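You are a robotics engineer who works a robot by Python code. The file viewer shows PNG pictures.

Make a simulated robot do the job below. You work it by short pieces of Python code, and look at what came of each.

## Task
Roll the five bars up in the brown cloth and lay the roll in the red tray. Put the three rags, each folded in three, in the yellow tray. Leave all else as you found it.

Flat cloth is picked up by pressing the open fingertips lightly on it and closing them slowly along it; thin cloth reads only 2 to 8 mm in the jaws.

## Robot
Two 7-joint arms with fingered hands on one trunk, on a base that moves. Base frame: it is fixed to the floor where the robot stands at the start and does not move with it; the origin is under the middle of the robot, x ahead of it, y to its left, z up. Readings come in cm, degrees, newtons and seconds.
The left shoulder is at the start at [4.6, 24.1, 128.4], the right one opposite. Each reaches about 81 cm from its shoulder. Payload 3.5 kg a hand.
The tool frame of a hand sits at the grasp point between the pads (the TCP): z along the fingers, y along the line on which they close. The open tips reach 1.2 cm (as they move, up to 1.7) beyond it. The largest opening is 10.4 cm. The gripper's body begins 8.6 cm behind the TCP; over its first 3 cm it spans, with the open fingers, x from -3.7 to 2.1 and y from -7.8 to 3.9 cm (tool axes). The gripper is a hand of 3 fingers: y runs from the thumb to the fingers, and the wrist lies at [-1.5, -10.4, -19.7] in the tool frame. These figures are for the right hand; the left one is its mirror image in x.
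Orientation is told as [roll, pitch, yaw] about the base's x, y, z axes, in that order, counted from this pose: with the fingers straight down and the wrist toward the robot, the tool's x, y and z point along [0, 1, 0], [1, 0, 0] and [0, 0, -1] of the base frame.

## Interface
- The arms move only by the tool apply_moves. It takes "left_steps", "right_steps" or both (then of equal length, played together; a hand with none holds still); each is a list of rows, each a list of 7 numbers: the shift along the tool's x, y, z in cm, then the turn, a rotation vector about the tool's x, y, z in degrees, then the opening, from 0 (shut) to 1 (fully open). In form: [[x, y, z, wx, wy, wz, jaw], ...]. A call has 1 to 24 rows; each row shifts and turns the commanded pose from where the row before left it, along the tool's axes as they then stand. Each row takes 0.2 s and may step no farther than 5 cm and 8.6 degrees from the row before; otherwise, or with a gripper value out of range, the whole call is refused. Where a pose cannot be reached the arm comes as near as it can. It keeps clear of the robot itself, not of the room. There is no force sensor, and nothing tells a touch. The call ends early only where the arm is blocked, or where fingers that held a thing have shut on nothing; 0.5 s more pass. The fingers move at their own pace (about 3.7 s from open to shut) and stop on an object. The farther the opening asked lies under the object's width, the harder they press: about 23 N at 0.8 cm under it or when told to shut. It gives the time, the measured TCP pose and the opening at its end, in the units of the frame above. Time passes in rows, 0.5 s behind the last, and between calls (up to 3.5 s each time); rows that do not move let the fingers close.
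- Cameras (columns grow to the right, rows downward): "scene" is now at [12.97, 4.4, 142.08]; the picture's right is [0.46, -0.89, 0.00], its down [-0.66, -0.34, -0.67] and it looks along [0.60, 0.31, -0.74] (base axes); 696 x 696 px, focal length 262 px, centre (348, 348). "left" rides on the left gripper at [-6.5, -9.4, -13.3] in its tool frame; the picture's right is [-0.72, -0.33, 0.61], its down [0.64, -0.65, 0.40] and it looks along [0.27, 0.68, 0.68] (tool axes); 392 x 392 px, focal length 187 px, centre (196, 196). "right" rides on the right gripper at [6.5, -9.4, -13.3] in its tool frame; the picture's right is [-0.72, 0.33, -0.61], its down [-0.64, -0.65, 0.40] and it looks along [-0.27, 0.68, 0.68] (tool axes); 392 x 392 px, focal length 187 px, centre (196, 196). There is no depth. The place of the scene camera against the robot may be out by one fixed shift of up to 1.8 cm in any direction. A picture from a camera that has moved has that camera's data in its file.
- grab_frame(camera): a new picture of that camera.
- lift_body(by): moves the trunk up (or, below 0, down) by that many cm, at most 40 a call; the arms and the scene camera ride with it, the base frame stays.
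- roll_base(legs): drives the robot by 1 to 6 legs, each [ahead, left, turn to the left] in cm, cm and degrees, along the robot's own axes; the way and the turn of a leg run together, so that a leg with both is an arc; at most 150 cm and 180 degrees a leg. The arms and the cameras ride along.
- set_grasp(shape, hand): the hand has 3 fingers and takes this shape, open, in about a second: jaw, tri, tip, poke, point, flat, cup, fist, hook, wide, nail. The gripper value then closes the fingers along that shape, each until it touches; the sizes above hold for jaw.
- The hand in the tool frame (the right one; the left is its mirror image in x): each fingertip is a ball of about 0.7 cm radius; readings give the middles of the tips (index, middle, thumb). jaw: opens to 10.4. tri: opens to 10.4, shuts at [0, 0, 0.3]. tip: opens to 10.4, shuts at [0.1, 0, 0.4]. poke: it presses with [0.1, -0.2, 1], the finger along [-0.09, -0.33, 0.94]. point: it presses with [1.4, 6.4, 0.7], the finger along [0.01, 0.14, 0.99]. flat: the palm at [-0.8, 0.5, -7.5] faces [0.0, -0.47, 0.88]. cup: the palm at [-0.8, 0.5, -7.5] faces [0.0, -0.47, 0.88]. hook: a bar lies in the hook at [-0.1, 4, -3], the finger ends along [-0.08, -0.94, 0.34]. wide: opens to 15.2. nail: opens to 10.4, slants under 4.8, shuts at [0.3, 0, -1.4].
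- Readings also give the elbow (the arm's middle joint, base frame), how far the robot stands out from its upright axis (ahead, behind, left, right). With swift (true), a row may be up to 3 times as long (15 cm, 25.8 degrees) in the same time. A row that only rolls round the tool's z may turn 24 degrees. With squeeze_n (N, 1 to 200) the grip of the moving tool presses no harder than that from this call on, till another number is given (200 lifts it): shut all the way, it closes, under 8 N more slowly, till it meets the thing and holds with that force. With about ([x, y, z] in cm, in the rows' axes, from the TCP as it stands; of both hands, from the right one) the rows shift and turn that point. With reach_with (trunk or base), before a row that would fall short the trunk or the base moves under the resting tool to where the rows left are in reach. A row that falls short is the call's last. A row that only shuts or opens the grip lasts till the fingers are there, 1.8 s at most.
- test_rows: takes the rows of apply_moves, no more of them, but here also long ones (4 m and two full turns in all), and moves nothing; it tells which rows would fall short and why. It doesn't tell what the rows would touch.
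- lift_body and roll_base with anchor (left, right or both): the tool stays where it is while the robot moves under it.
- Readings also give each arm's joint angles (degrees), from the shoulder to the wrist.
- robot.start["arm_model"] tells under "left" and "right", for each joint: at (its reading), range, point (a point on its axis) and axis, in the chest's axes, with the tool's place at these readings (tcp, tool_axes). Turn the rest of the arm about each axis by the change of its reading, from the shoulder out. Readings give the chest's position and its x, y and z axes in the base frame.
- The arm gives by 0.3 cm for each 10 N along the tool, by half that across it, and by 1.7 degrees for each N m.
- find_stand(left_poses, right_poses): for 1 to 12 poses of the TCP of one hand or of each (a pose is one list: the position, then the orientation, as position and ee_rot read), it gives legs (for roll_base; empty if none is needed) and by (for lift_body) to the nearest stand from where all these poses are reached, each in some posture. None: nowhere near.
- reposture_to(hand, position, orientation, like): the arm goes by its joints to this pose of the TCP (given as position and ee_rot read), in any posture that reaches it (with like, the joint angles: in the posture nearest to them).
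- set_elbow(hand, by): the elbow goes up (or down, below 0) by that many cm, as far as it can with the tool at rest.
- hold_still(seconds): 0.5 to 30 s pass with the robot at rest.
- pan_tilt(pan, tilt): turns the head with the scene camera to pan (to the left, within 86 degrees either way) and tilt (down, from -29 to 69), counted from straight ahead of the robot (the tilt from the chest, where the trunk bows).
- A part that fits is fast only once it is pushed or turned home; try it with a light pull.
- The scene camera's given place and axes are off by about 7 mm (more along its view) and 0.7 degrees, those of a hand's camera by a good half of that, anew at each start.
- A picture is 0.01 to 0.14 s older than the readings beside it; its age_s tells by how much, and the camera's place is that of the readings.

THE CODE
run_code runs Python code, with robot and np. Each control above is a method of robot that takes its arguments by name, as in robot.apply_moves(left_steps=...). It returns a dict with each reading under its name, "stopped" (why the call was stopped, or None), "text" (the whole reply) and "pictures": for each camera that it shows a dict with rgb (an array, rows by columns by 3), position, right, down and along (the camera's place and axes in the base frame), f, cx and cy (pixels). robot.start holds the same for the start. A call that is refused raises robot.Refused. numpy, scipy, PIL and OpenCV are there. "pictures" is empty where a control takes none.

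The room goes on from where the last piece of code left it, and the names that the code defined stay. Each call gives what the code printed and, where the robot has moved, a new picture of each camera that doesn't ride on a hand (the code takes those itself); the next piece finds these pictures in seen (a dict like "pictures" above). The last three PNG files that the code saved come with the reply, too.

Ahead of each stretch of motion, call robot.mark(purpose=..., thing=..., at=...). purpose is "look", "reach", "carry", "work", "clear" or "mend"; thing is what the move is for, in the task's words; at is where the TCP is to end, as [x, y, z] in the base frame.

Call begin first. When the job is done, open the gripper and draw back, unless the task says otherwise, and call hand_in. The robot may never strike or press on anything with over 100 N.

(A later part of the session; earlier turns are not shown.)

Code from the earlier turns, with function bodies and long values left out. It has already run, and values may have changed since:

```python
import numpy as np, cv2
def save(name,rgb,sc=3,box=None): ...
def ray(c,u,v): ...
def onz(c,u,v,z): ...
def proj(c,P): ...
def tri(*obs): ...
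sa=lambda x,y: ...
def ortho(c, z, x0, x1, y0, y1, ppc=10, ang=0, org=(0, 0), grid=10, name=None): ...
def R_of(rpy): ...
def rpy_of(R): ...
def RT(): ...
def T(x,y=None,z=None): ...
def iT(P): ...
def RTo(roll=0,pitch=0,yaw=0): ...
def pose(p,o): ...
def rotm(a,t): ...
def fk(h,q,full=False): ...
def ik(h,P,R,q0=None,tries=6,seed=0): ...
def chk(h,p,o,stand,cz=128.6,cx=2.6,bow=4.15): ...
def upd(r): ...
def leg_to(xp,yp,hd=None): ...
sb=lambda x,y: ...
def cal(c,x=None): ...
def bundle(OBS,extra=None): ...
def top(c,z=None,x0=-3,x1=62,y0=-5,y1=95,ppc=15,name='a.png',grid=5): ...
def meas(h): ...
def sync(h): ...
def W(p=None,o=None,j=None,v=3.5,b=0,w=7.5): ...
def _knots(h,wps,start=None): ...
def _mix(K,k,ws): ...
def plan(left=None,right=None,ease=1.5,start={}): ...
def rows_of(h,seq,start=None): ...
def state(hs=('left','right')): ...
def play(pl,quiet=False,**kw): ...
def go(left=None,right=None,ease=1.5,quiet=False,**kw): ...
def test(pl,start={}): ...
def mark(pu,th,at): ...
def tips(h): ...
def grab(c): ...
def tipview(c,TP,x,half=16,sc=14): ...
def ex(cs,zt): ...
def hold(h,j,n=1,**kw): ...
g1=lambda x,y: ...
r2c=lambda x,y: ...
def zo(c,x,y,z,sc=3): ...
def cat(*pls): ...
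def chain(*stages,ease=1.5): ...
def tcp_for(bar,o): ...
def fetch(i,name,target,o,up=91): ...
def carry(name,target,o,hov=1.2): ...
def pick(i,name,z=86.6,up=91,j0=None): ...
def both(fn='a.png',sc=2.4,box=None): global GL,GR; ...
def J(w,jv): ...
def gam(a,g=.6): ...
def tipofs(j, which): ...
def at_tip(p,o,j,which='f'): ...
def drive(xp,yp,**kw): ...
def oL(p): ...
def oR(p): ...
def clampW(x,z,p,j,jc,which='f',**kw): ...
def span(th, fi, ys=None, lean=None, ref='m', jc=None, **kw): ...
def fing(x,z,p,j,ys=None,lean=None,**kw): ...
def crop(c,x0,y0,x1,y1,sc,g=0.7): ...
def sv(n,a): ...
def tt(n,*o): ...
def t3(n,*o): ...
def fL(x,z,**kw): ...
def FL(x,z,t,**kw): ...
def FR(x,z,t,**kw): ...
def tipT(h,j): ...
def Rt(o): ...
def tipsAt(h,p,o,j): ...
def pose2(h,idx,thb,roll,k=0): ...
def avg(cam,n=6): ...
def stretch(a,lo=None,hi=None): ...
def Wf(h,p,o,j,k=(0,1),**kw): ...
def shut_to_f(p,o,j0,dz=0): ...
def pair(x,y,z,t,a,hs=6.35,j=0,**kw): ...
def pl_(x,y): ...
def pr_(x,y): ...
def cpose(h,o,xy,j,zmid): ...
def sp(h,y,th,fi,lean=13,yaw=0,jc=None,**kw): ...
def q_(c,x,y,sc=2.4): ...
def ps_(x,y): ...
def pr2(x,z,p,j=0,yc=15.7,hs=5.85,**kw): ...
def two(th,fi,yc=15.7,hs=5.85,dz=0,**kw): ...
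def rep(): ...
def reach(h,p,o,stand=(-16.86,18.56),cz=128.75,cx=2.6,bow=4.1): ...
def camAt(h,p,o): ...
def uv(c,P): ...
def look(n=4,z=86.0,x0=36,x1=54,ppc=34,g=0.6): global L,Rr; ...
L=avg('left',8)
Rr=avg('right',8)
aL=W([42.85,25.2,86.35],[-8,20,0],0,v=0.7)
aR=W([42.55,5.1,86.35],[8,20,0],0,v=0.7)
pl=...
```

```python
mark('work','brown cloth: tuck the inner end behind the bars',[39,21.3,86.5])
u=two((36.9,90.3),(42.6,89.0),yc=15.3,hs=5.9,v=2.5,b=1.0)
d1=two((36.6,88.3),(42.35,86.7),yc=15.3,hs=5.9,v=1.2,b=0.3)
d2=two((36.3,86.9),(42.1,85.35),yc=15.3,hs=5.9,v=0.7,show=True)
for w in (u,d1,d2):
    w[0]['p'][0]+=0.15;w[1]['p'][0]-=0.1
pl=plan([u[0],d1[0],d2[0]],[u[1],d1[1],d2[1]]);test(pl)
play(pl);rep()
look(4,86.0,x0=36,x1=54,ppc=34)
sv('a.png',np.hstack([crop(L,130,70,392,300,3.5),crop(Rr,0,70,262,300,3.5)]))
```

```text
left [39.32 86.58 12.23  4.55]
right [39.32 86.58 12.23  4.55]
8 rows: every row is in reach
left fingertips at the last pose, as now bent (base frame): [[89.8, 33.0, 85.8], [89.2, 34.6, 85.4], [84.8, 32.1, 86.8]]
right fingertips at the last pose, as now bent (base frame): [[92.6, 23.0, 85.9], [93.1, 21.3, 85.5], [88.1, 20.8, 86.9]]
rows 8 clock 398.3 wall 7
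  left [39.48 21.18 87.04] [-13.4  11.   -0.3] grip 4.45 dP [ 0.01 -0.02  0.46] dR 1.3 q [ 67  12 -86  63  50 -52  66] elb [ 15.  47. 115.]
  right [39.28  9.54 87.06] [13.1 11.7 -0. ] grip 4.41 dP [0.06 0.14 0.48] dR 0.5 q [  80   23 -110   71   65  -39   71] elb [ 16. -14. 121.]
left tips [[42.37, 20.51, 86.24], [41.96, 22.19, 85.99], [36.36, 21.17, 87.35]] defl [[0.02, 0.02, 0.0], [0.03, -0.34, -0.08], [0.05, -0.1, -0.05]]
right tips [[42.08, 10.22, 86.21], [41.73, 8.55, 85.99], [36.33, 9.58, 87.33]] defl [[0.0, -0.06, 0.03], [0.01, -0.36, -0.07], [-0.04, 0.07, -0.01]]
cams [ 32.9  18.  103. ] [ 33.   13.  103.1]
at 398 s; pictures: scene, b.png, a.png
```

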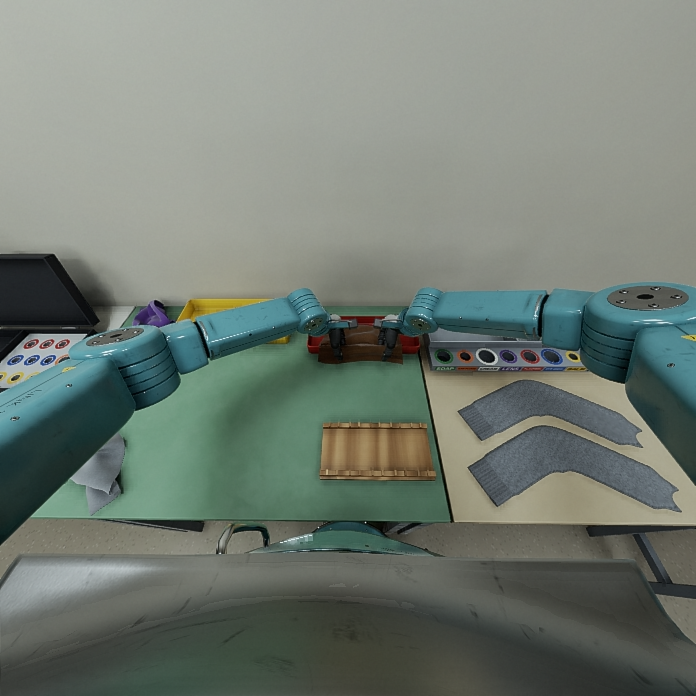

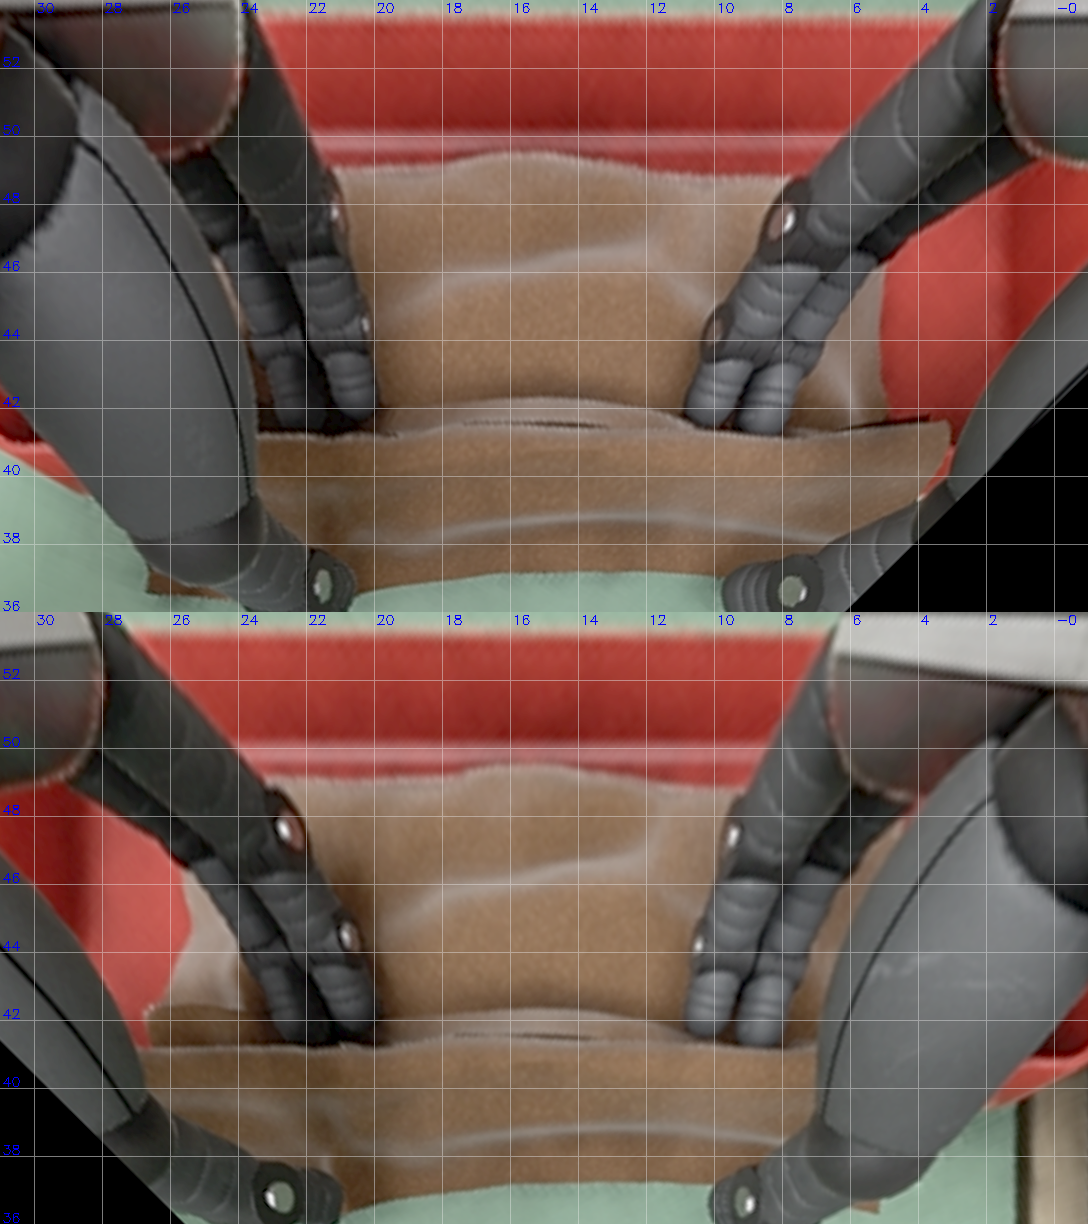

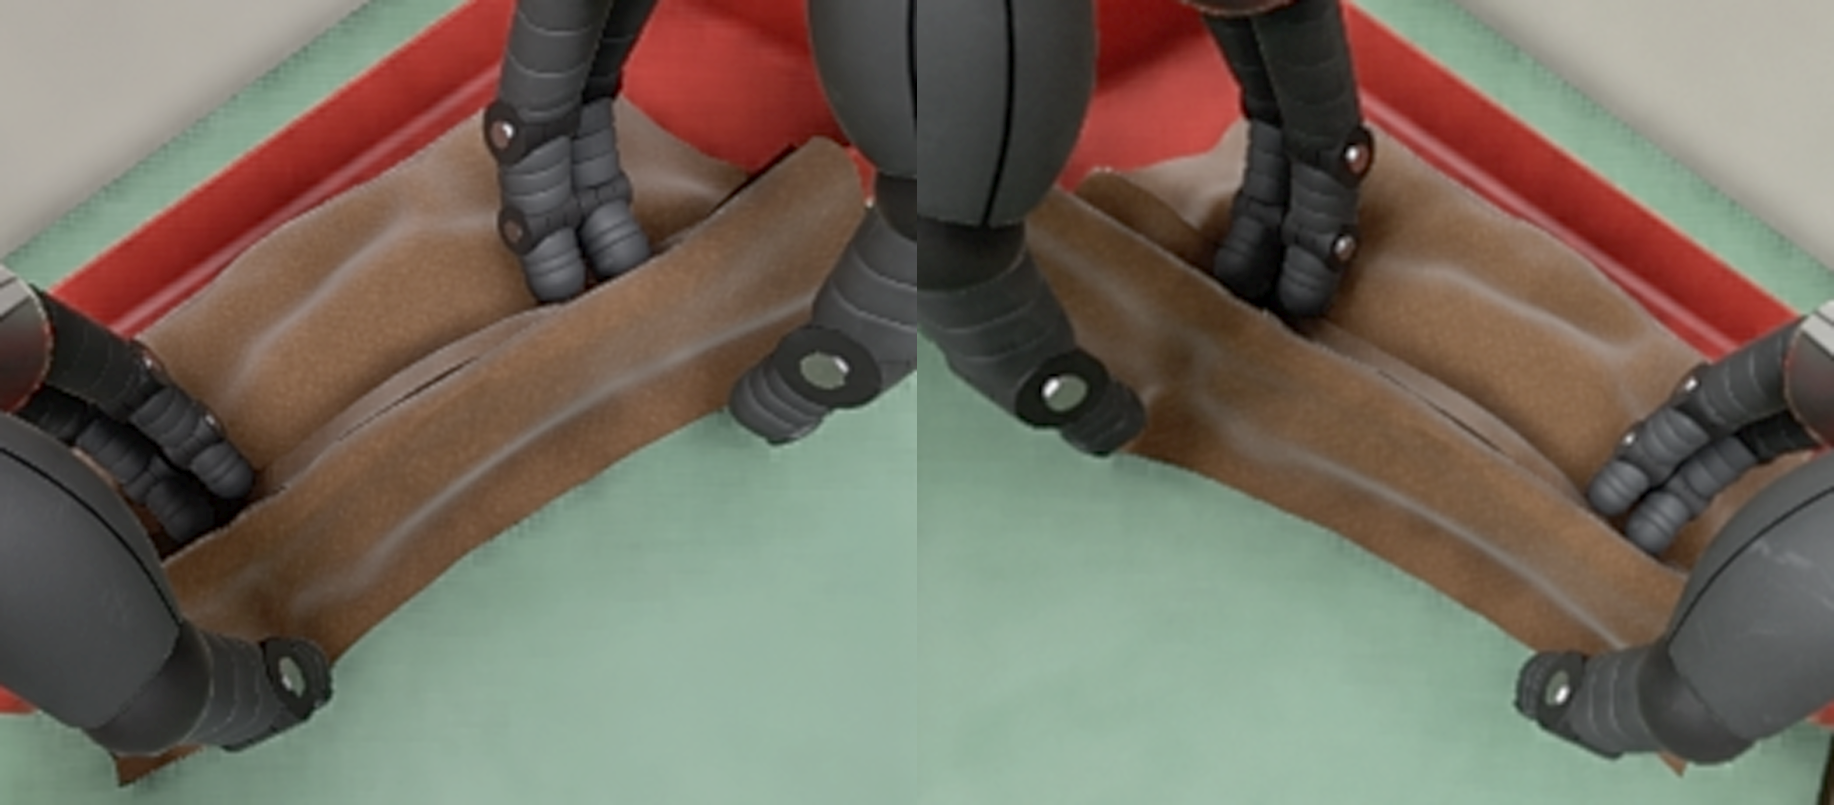

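```python
mark('work','brown cloth: roll the bars forward a little',[48,21.2,86.6])
yc=15.3
u1=two((37.4,90.0),(42.9,88.4),yc=yc,hs=5.9,v=1.5,b=1.0)
u2=two((42.6,89.0),(45.2,88.6),yc=yc,hs=5.9,v=2.0,b=1.0)
d1=two((43.7,86.2),(45.6,86.05),yc=yc,hs=5.9,v=1.0,b=0.0)
d2=two((47.1,86.2),(49.0,86.05),yc=yc,hs=5.9,v=0.6,show=True)
pl=chain(dict(left=[u1[0],u2[0],d1[0]],right=[u1[1],u2[1],d1[1]]))
play(pl);rep()
look(3,86.0,x0=36,x1=54,ppc=34);import shutil;shutil.copy('b.png','a.png')
pl=plan([d2[0]],[d2[1]]);play(pl);rep()
look(4,86.0,x0=36,x1=54,ppc=34)
```

```text
left [48.04 86.6  -4.13  0.43]
right [48.04 86.6  -4.13  0.43]
rows 12 clock 401.3 wall 11
  left [44.72 21.23 86.99] [-13.2  -5.3   0.1] grip 0.66 dP [0.08 0.03 0.39] dR 1.2 q [ 65  10 -88  59  28 -42  78] elb [ 14.  46. 114.]
  right [44.74  9.45 86.84] [13.  -4.5  0.1] grip 0.59 dP [0.09 0.05 0.24] dR 0.4 q [  75   22 -107   67   36  -32   87] elb [ 15. -13. 118.]
left tips [[45.13, 20.73, 87.0], [45.15, 22.21, 86.75], [44.25, 21.22, 86.87]] defl [[0.12, -0.51, -0.24], [-0.09, -0.51, -0.33], [0.01, 0.49, -0.26]]
right tips [[45.23, 10.02, 86.77], [45.39, 8.46, 86.43], [44.13, 9.37, 86.68]] defl [[-0.07, -0.43, -0.15], [0.03, -0.3, -0.15], [-0.11, 0.35, -0.25]]
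cams [ 33.9  18.  100.4] [ 34.2  12.9 100.5]
rows 8 clock 404.2 wall 18
  left [48.09 21.25 86.99] [-13.1  -5.2   0.1] grip 0.12 dP [0.04 0.05 0.39] dR 1.1 q [ 67   3 -87  42  37 -34  67] elb [ 15.  42. 115.]
  right [48.12  9.47 86.88] [13.  -4.5  0.1] grip 0.23 dP [0.08 0.07 0.28] dR 0.4 q [  76   15 -108   52   49  -26   75] elb [ 16. -10. 118.]
left tips [[48.61, 20.65, 86.85], [48.45, 22.32, 86.5], [47.23, 21.25, 86.63]] defl [[0.06, -0.41, -0.06], [0.06, -0.6, -0.12], [0.06, 0.09, -0.06]]
right tips [[48.69, 10.2, 86.64], [48.61, 8.46, 86.52], [47.15, 9.59, 86.64]] defl [[0.05, -0.37, 0.06], [0.03, -0.46, -0.22], [0.08, -0.02, -0.15]]
cams [ 37.3  18.  100.5] [ 37.6  12.9 100.5]
at 404 s; pictures: scene, a.png, b.png
```

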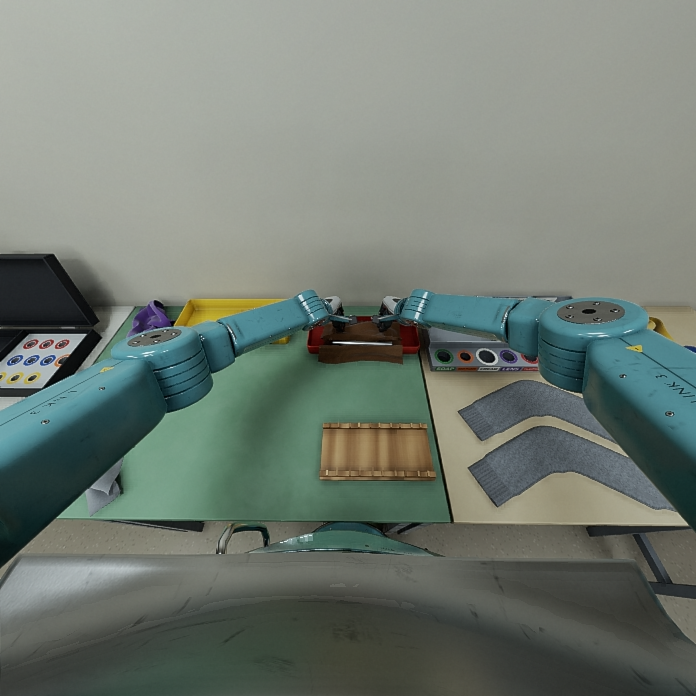

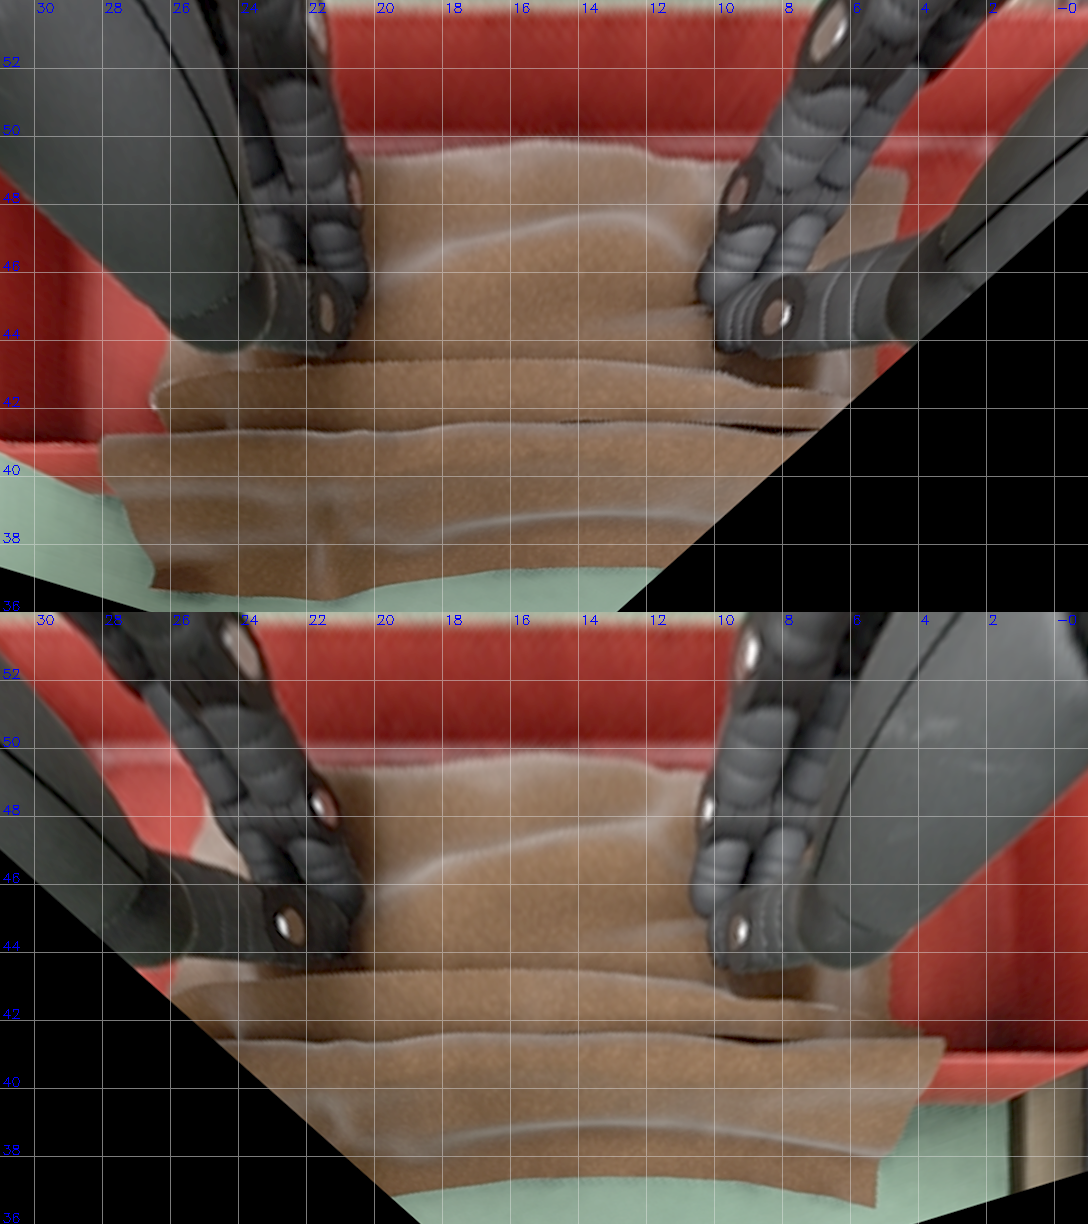

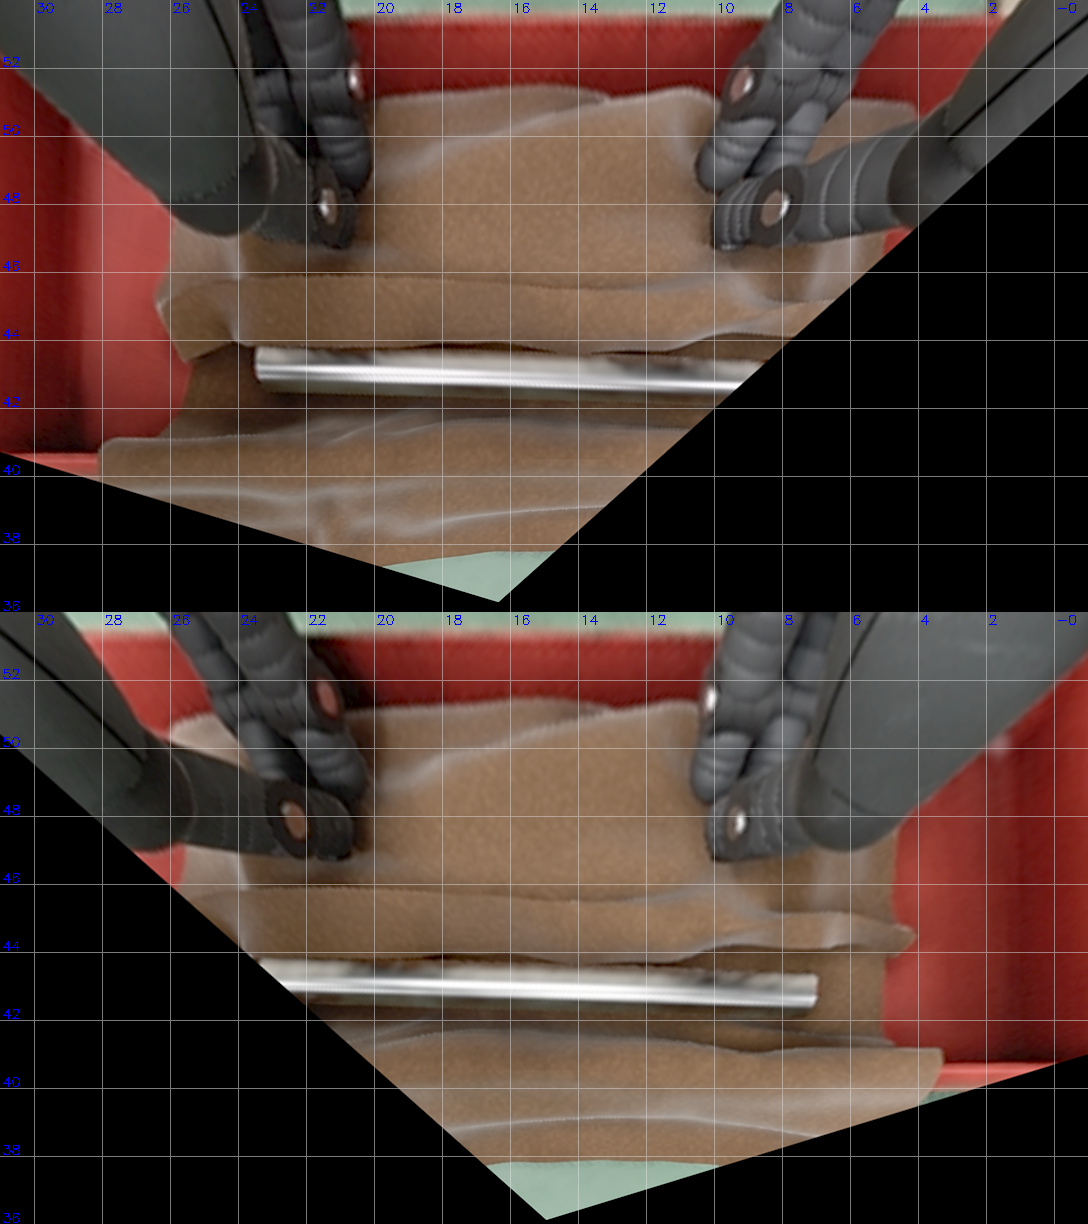

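```python
mark('mend','brown cloth: lift the inner end back over the rear bar',[45.2,25.3,88.5])
u=two((47.1,87.8),(49.0,87.7),yc=15.3,hs=6.2,v=1.2,b=1.0)
hL=sp('left',25.3,(43.3,88.3),(47.2,87.9),lean=7,v=2,show=True);hR=sp('right',5.4,(43.3,88.3),(47.2,87.9),lean=7,v=2)
pl=plan([u[0],hL],[u[1],hR]);play(pl);rep()
look(5,85.8,x0=38,x1=54,ppc=34)
sv('a.png',np.hstack([crop(L,150,150,290,290,6.5,0.55),crop(Rr,102,150,242,290,6.5,0.55)]))
```

```text
left [45.3  88.52  3.32  2.47]
rows 7 clock 406.2 wall 4
  left [45.3  25.41 88.58] [-7.3  2.5 -0.1] grip 2.57 dP [0.01 0.11 0.06] dR 0.9 q [ 71  12 -89  56  45 -48  63] elb [ 15.  47. 117.]
  right [45.33  5.37 88.49] [ 7.   3.1 -0.2] grip 2.34 dP [ 0.03 -0.03 -0.03] dR 0.3 q [  82   22 -113   63   60  -36   68] elb [ 16. -13. 122.]
left tips [[47.23, 24.76, 88.19], [47.16, 26.46, 88.08], [43.21, 25.37, 88.39]] defl [[0.0, 0.01, 0.01], [0.0, -0.06, -0.1], [0.0, -0.1, -0.06]]
right tips [[47.23, 6.05, 88.0], [47.25, 4.32, 87.9], [43.36, 5.43, 88.27]] defl [[0.03, -0.01, 0.09], [0.0, 0.02, -0.03], [0.01, 0.03, -0.01]]
cams [ 36.4  20.7 103. ] [ 36.7  10.3 103. ]
at 406 s; pictures: scene, b.png, a.png
```

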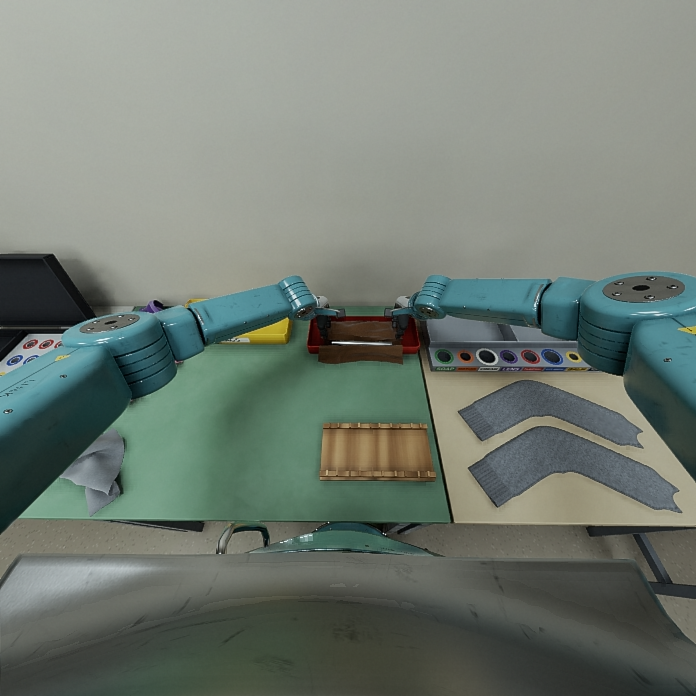

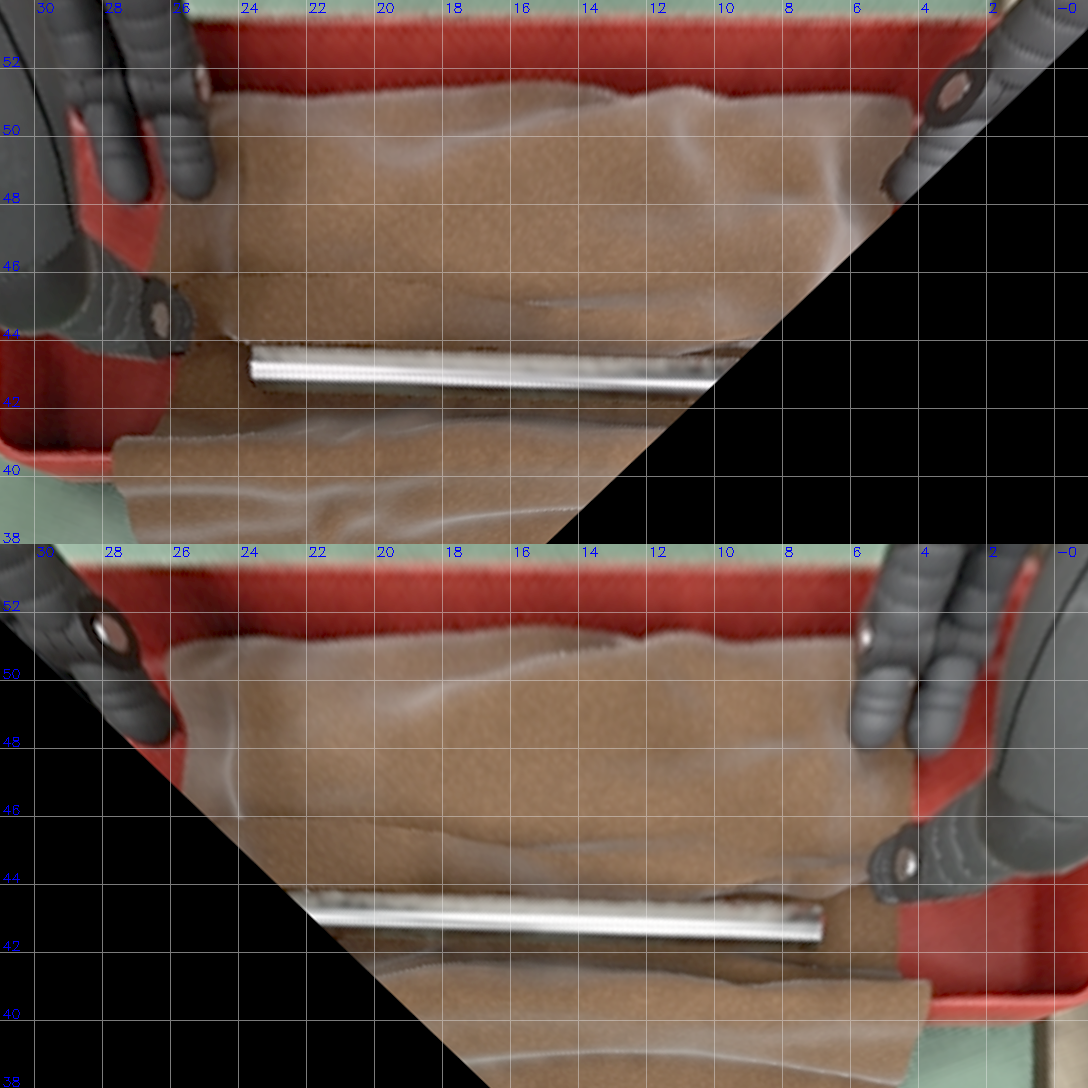

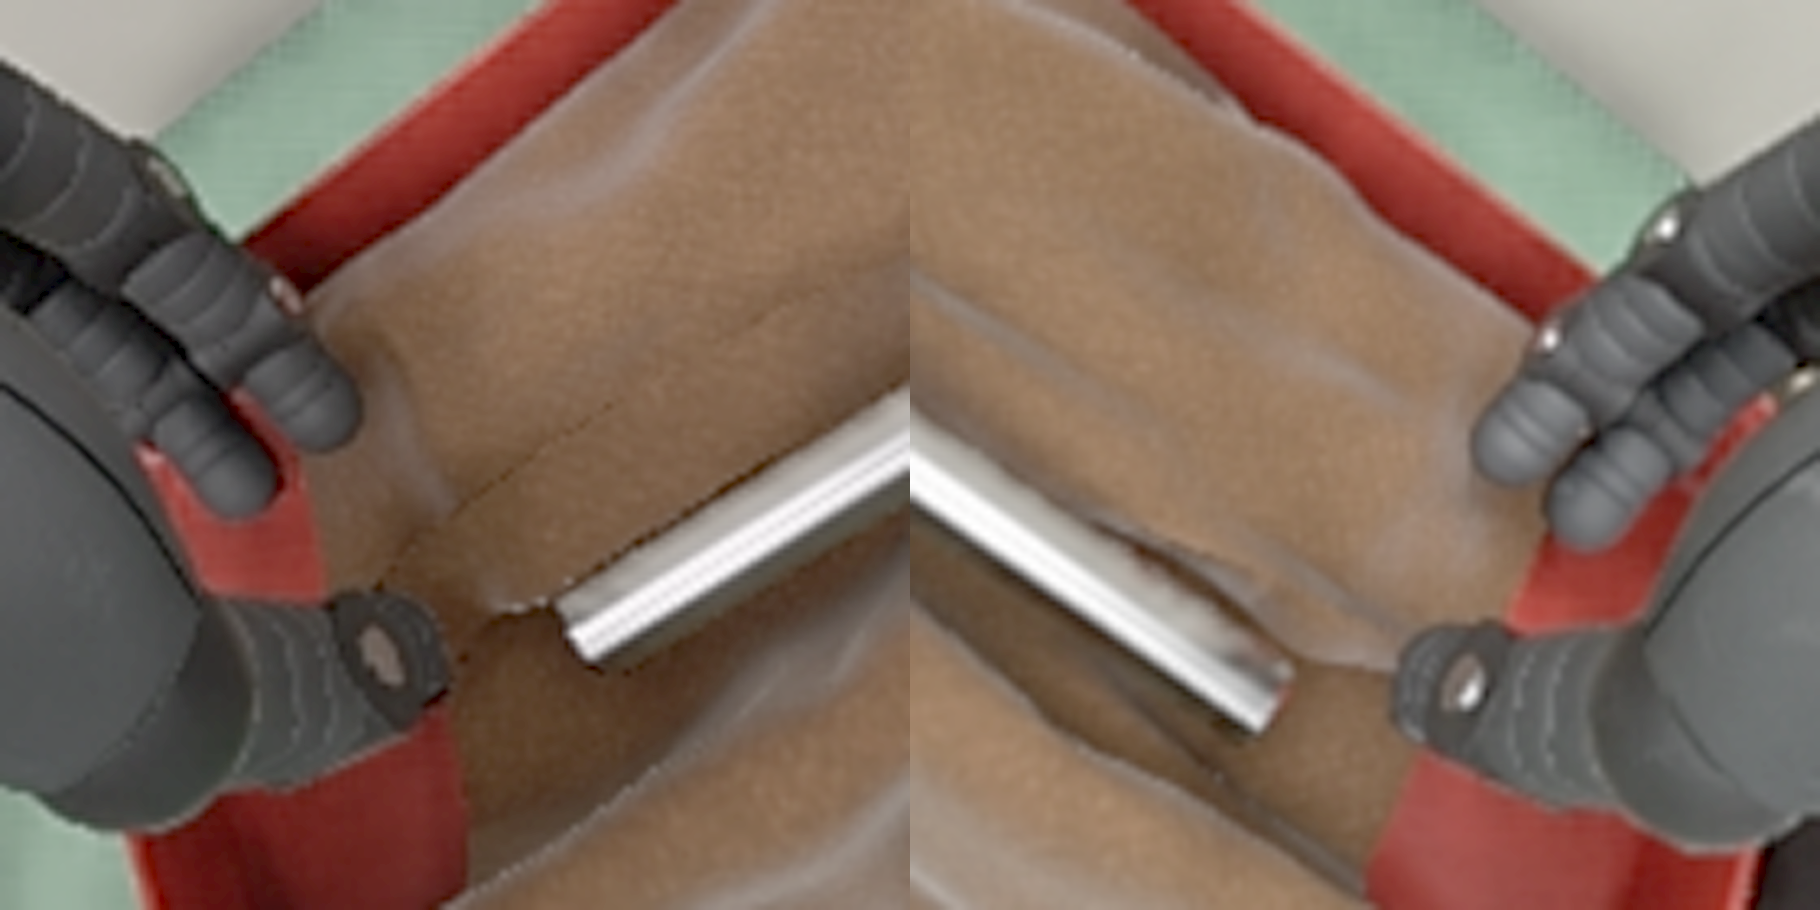

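```python
def sLR(th,fi,yl=25.3,yr=5.4,dl=0,dr=0,lean=7,jv=None,**kw):
    a=sp('left',yl,(th[0]+dl,th[1]),(fi[0]+dl,fi[1]),lean=lean,**kw);b=sp('right',yr,(th[0]+dr,th[1]),(fi[0]+dr,fi[1]),lean=lean,**kw)
    if jv: a['jv']=jv;b['jv']=jv
    return a,b
def LR(*ws,**kw): return dict(left=[w[0] for w in ws],right=[w[1] for w in ws],**kw)
a=sLR((43.3,85.65),(47.0,85.45),v=1.2,show=True)
c1=sLR((43.6,85.55),(46.0,85.45),v=0.8,jv=0.32)
c2=sLR((43.9,85.55),(45.35,85.45),v=0.8,jv=0.32,jc=0)
up=(W([45.2,25.4,88.8],[-7,3,0],0,v=1.0),W([45.2,5.3,88.8],[7,3,0],0,v=1.0))
pl=chain(LR(a),LR(c1,c2,ease=0.7),dict(n=1,left=0,right=0),LR(up))
play(pl);rep()
look(4,86.5,x0=38,x1=54,ppc=34)
sv('a.png',np.hstack([crop(L,150,100,380,290,4,0.55),crop(Rr,12,100,242,290,4,0.55)]))
```

```text
left [45.18 85.97  0.41  2.25]
right [45.18 85.97  0.41  2.25]
STOPPED stopped in row 18 (right hand): the held thing left the tool; the commanded pose is now the measured one
clock: 410.3
left_position: [91.46, 38.62, 88.82]
left_ee_rot: [-7.3, 2.3, 17.2]
left_grip_width: 0.16
left_shape: jaw
left_fingertips: [[-0.46, 0.92, 0.38], [1.07, 0.53, 0.19], [0.22, -0.05, 0.07]]
left_joint angles: [71.1, 12.1, -89.8, 57.3, 45.3, -48.3, 63.8]
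left_elbow: [56.7, 50.5, 117.0]
right_position: [97.46, 19.45, 88.8]
right_ee_rot: [7.0, 2.9, 17.1]
right_grip_width: 0.0
right_shape: jaw
right_fingertips: [[0.6, 0.35, 0.39], [-1.11, 0.38, 0.39], [-0.18, 0.36, -0.15]]
right_joint angles: [83.2, 21.9, -113.3, 64.0, 59.7, -35.7, 69.1]
right_elbow: [75.2, -7.0, 122.1]
left joints allow 
  left [45.17 25.44 88.82] [-7.3  2.3 -0.1] grip 0.16 dP [-0.03  0.04  0.02] dR 0.8 q [ 71  12 -90  57  45 -48  64] elb [ 16.  47. 117.]
  right [45.2   5.35 88.8 ] [ 7.   2.9 -0.2] grip 0.0 dP [-0.    0.05 -0.  ] dR 0.2 q [  83   22 -113   64   60  -36   69] elb [ 16. -13. 122.]
Traceback (most recent call last):
  File "code180", line 11, in <module>
    play(pl);rep()
    ~~~~^^^^
  File "code11", line 62, in play
    raise RuntimeError('stopped')
RuntimeError: stopped
at 410 s; pictures: scene
```

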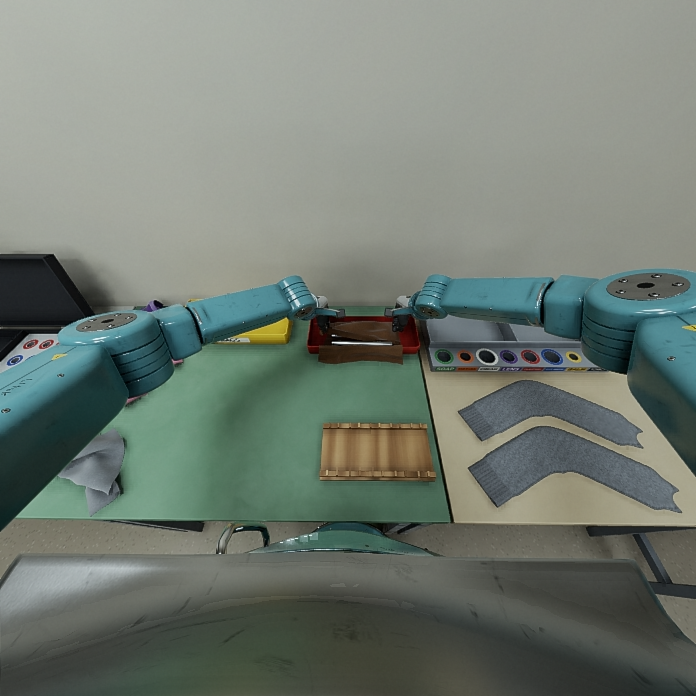

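```python
rep()
look(5,86.0,x0=38,x1=54,ppc=34)
sv('a.png',np.hstack([crop(L,150,100,380,290,4,0.55),crop(Rr,12,100,242,290,4,0.55)]))
```

```text
left tips [[46.07, 24.93, 88.46], [45.69, 26.48, 88.47], [45.11, 25.65, 88.72]] defl [[0.14, 0.22, 0.0], [-0.03, -0.17, -0.19], [0.22, 0.7, -0.27]]
right tips [[45.53, 5.99, 88.47], [45.55, 4.3, 88.26], [45.56, 5.15, 88.91]] defl [[0.0, -0.35, 0.01], [-0.01, -0.32, 0.01], [-0.18, 1.11, -0.49]]
cams [ 36.2  20.8 103.2] [ 36.5  10.3 103.3]
at 411 s; pictures: b.png, a.png
```

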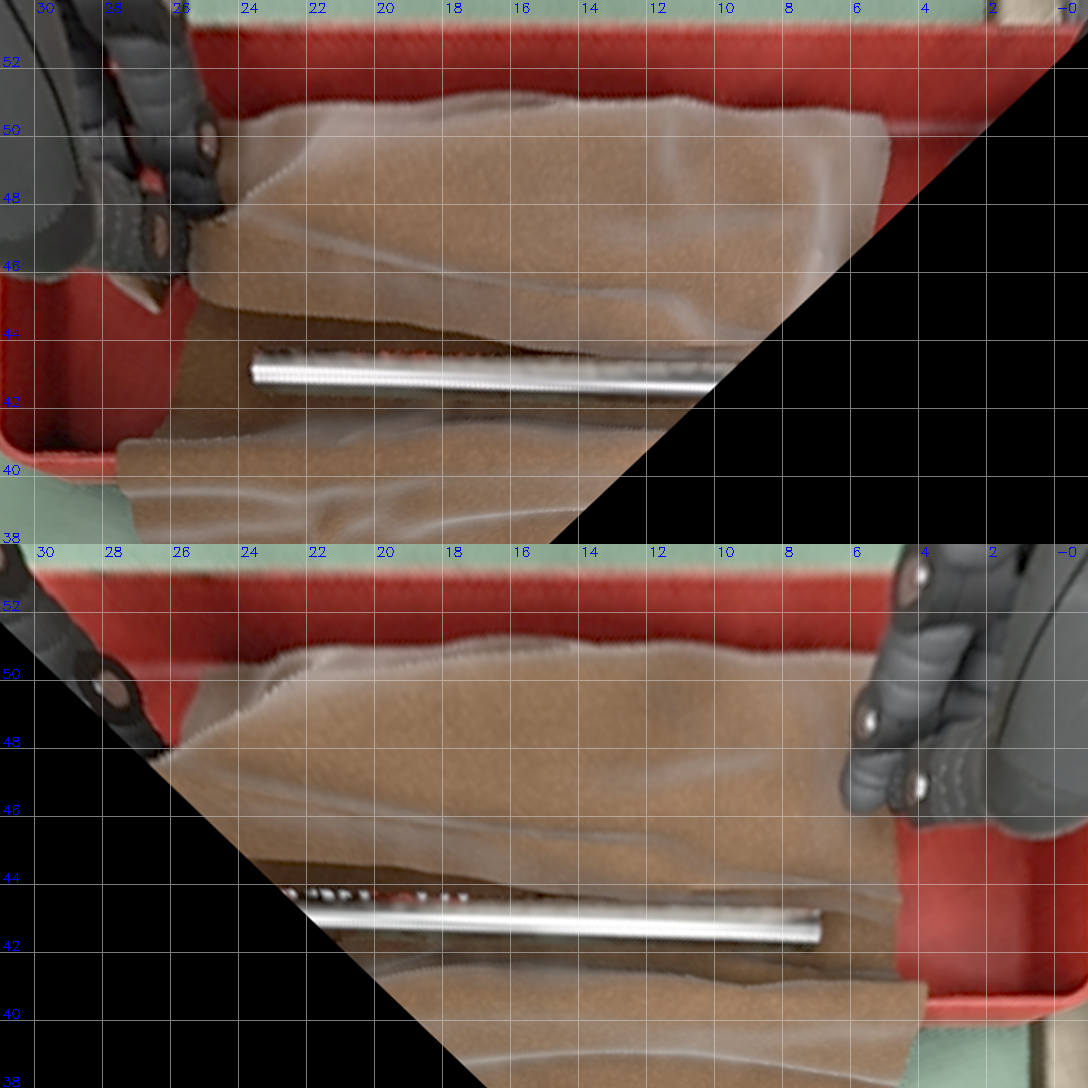

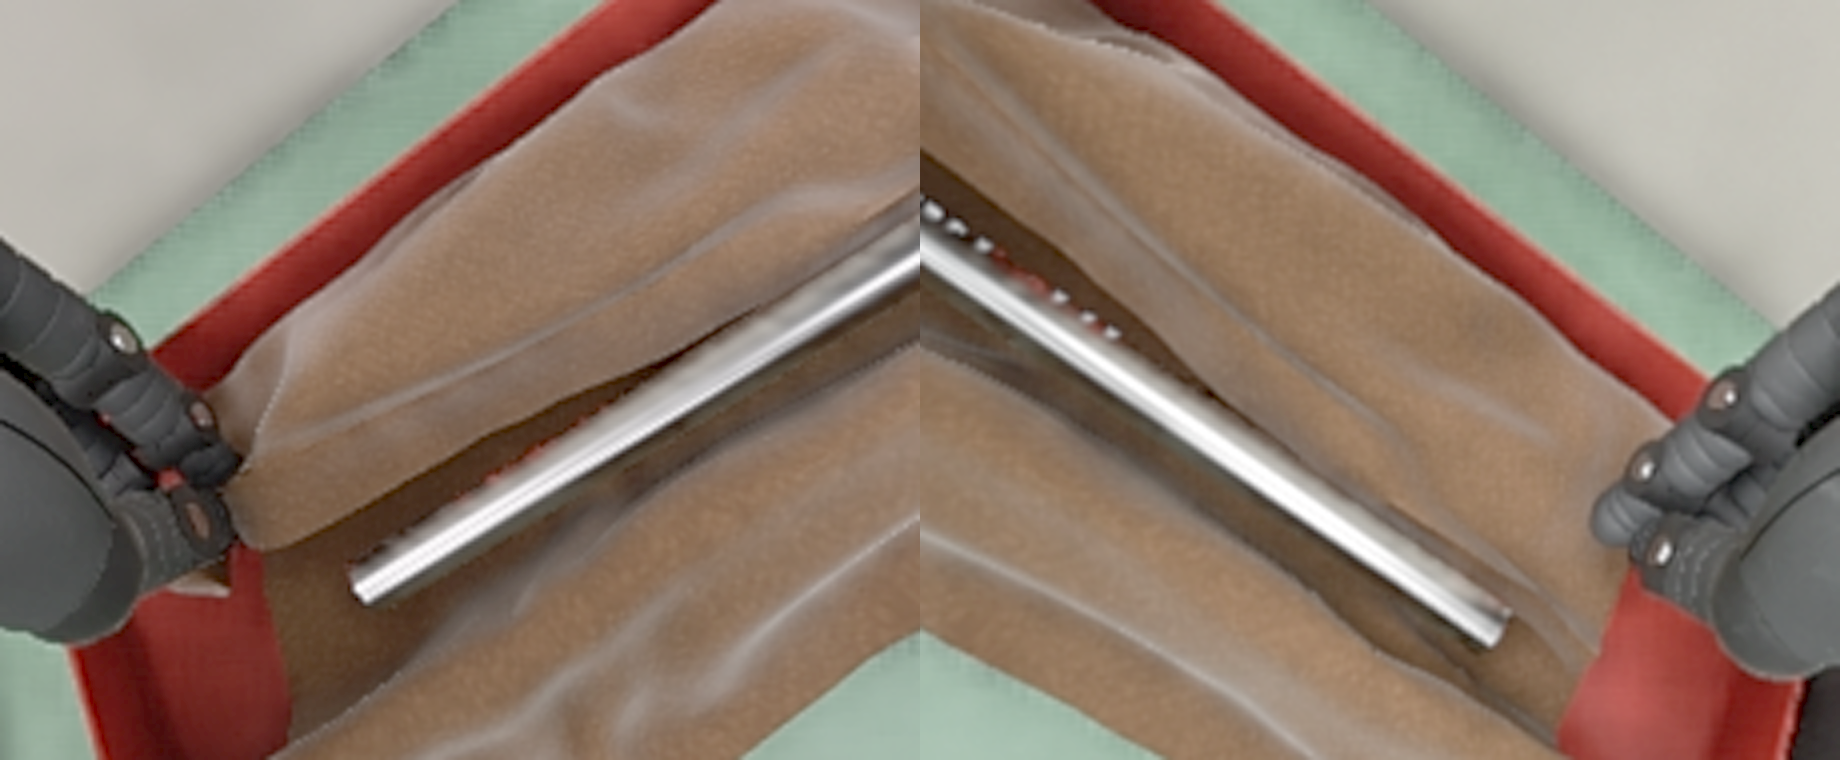

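```python
o=J(sp('right',5.7,(42.9,88.2),(46.0,87.5),lean=5,yaw=-12,v=1.5,b=0.5,show=True),0.6)
a=sp('right',5.7,(42.85,85.75),(46.0,85.3),lean=5,yaw=-12,v=1.2,show=True)
c1=J(sp('right',5.8,(43.1,85.5),(45.2,85.3),lean=5,yaw=-12,v=0.8),0.3)
c2=J(sp('right',5.85,(43.3,85.45),(44.75,85.3),lean=5,yaw=-12,v=0.8,jc=0,show=True),0.3)
pl=chain(dict(right=[o,a]),dict(right=[c1,c2],ease=0.7),dict(n=2,right=0),dict(right=[W([44.4,5.8,87.3],[5,4,-10],0,v=0.8)]))
play(pl);rep()
look(4,86.3,x0=38,x1=54,ppc=34)
sv('a.png',np.hstack([crop(L,150,100,380,290,4,0.55),crop(Rr,12,100,242,290,4,0.55)]))
```

```text
right [44.65 88.25  9.39  2.02]
right [44.59 85.93  5.19  2.03]
right [44.16 85.78  0.48  0.27]
STOPPED stopped in row 21 (right hand): the held thing left the tool; the commanded pose is now the measured one
clock: 415.9
left_position: [91.46, 38.62, 88.83]
left_ee_rot: [-7.3, 2.3, 17.2]
left_grip_width: 0.04
left_shape: jaw
left_fingertips: [[-0.69, 0.77, 0.39], [1.15, 0.6, 0.3], [0.03, 0.05, -0.04]]
left_joint angles: [71.1, 12.1, -89.8, 57.2, 45.3, -48.2, 63.9]
left_elbow: [56.7, 50.5, 117.0]
right_position: [96.52, 19.71, 87.33]
right_ee_rot: [5.1, 3.7, 7.4]
right_grip_width: 0.0
right_shape: jaw
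right_fingertips: [[0.73, 0.45, 0.46], [-1.14, 0.2, 0.28], [-0.08, -0.28, 0.04]]
right_joint angles: [82.3, 18.4, -114.9, 63.9, 53.8, -43.2, 84.0]
right_elbow: [75.0, -5.2, 121.5]
right joints allow a
  right [44.38  5.88 87.33] [ 5.1  3.7 -9.9] grip 0.0 dP [-0.02  0.08  0.03] dR 0.3 q [  82   18 -115   64   54  -43   84] elb [ 16. -12. 121.]
Traceback (most recent call last):
  File "code182", line 6, in <module>
    play(pl);rep()
    ~~~~^^^^
  File "code11", line 62, in play
    raise RuntimeError('stopped')
RuntimeError: stopped
at 416 s; pictures: scene
```

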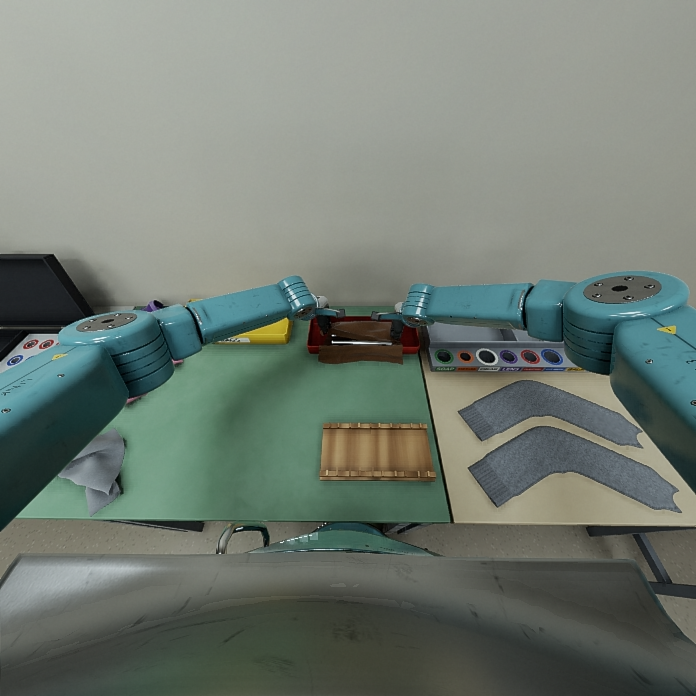

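```python
rep()
look(6,85.6,x0=38,x1=54,ppc=34)
sv('a.png',np.hstack([crop(L,280,100,392,220,7,0.55),crop(Rr,110,150,242,270,7,0.55)]))
```

```text
left tips [[45.92, 24.7, 88.5], [45.75, 26.54, 88.36], [45.22, 25.47, 88.86]] defl [[-0.09, 0.07, 0.01], [0.05, -0.1, -0.08], [0.03, 0.8, -0.38]]
right tips [[44.93, 6.56, 86.91], [44.36, 4.76, 86.94], [44.08, 5.85, 87.3]] defl [[0.13, -0.25, 0.08], [-0.04, -0.5, -0.1], [-0.08, 0.47, -0.3]]
cams [ 36.2  20.8 103.2] [ 36.9  12.7 101.8]
at 416 s; pictures: b.png, a.png
```

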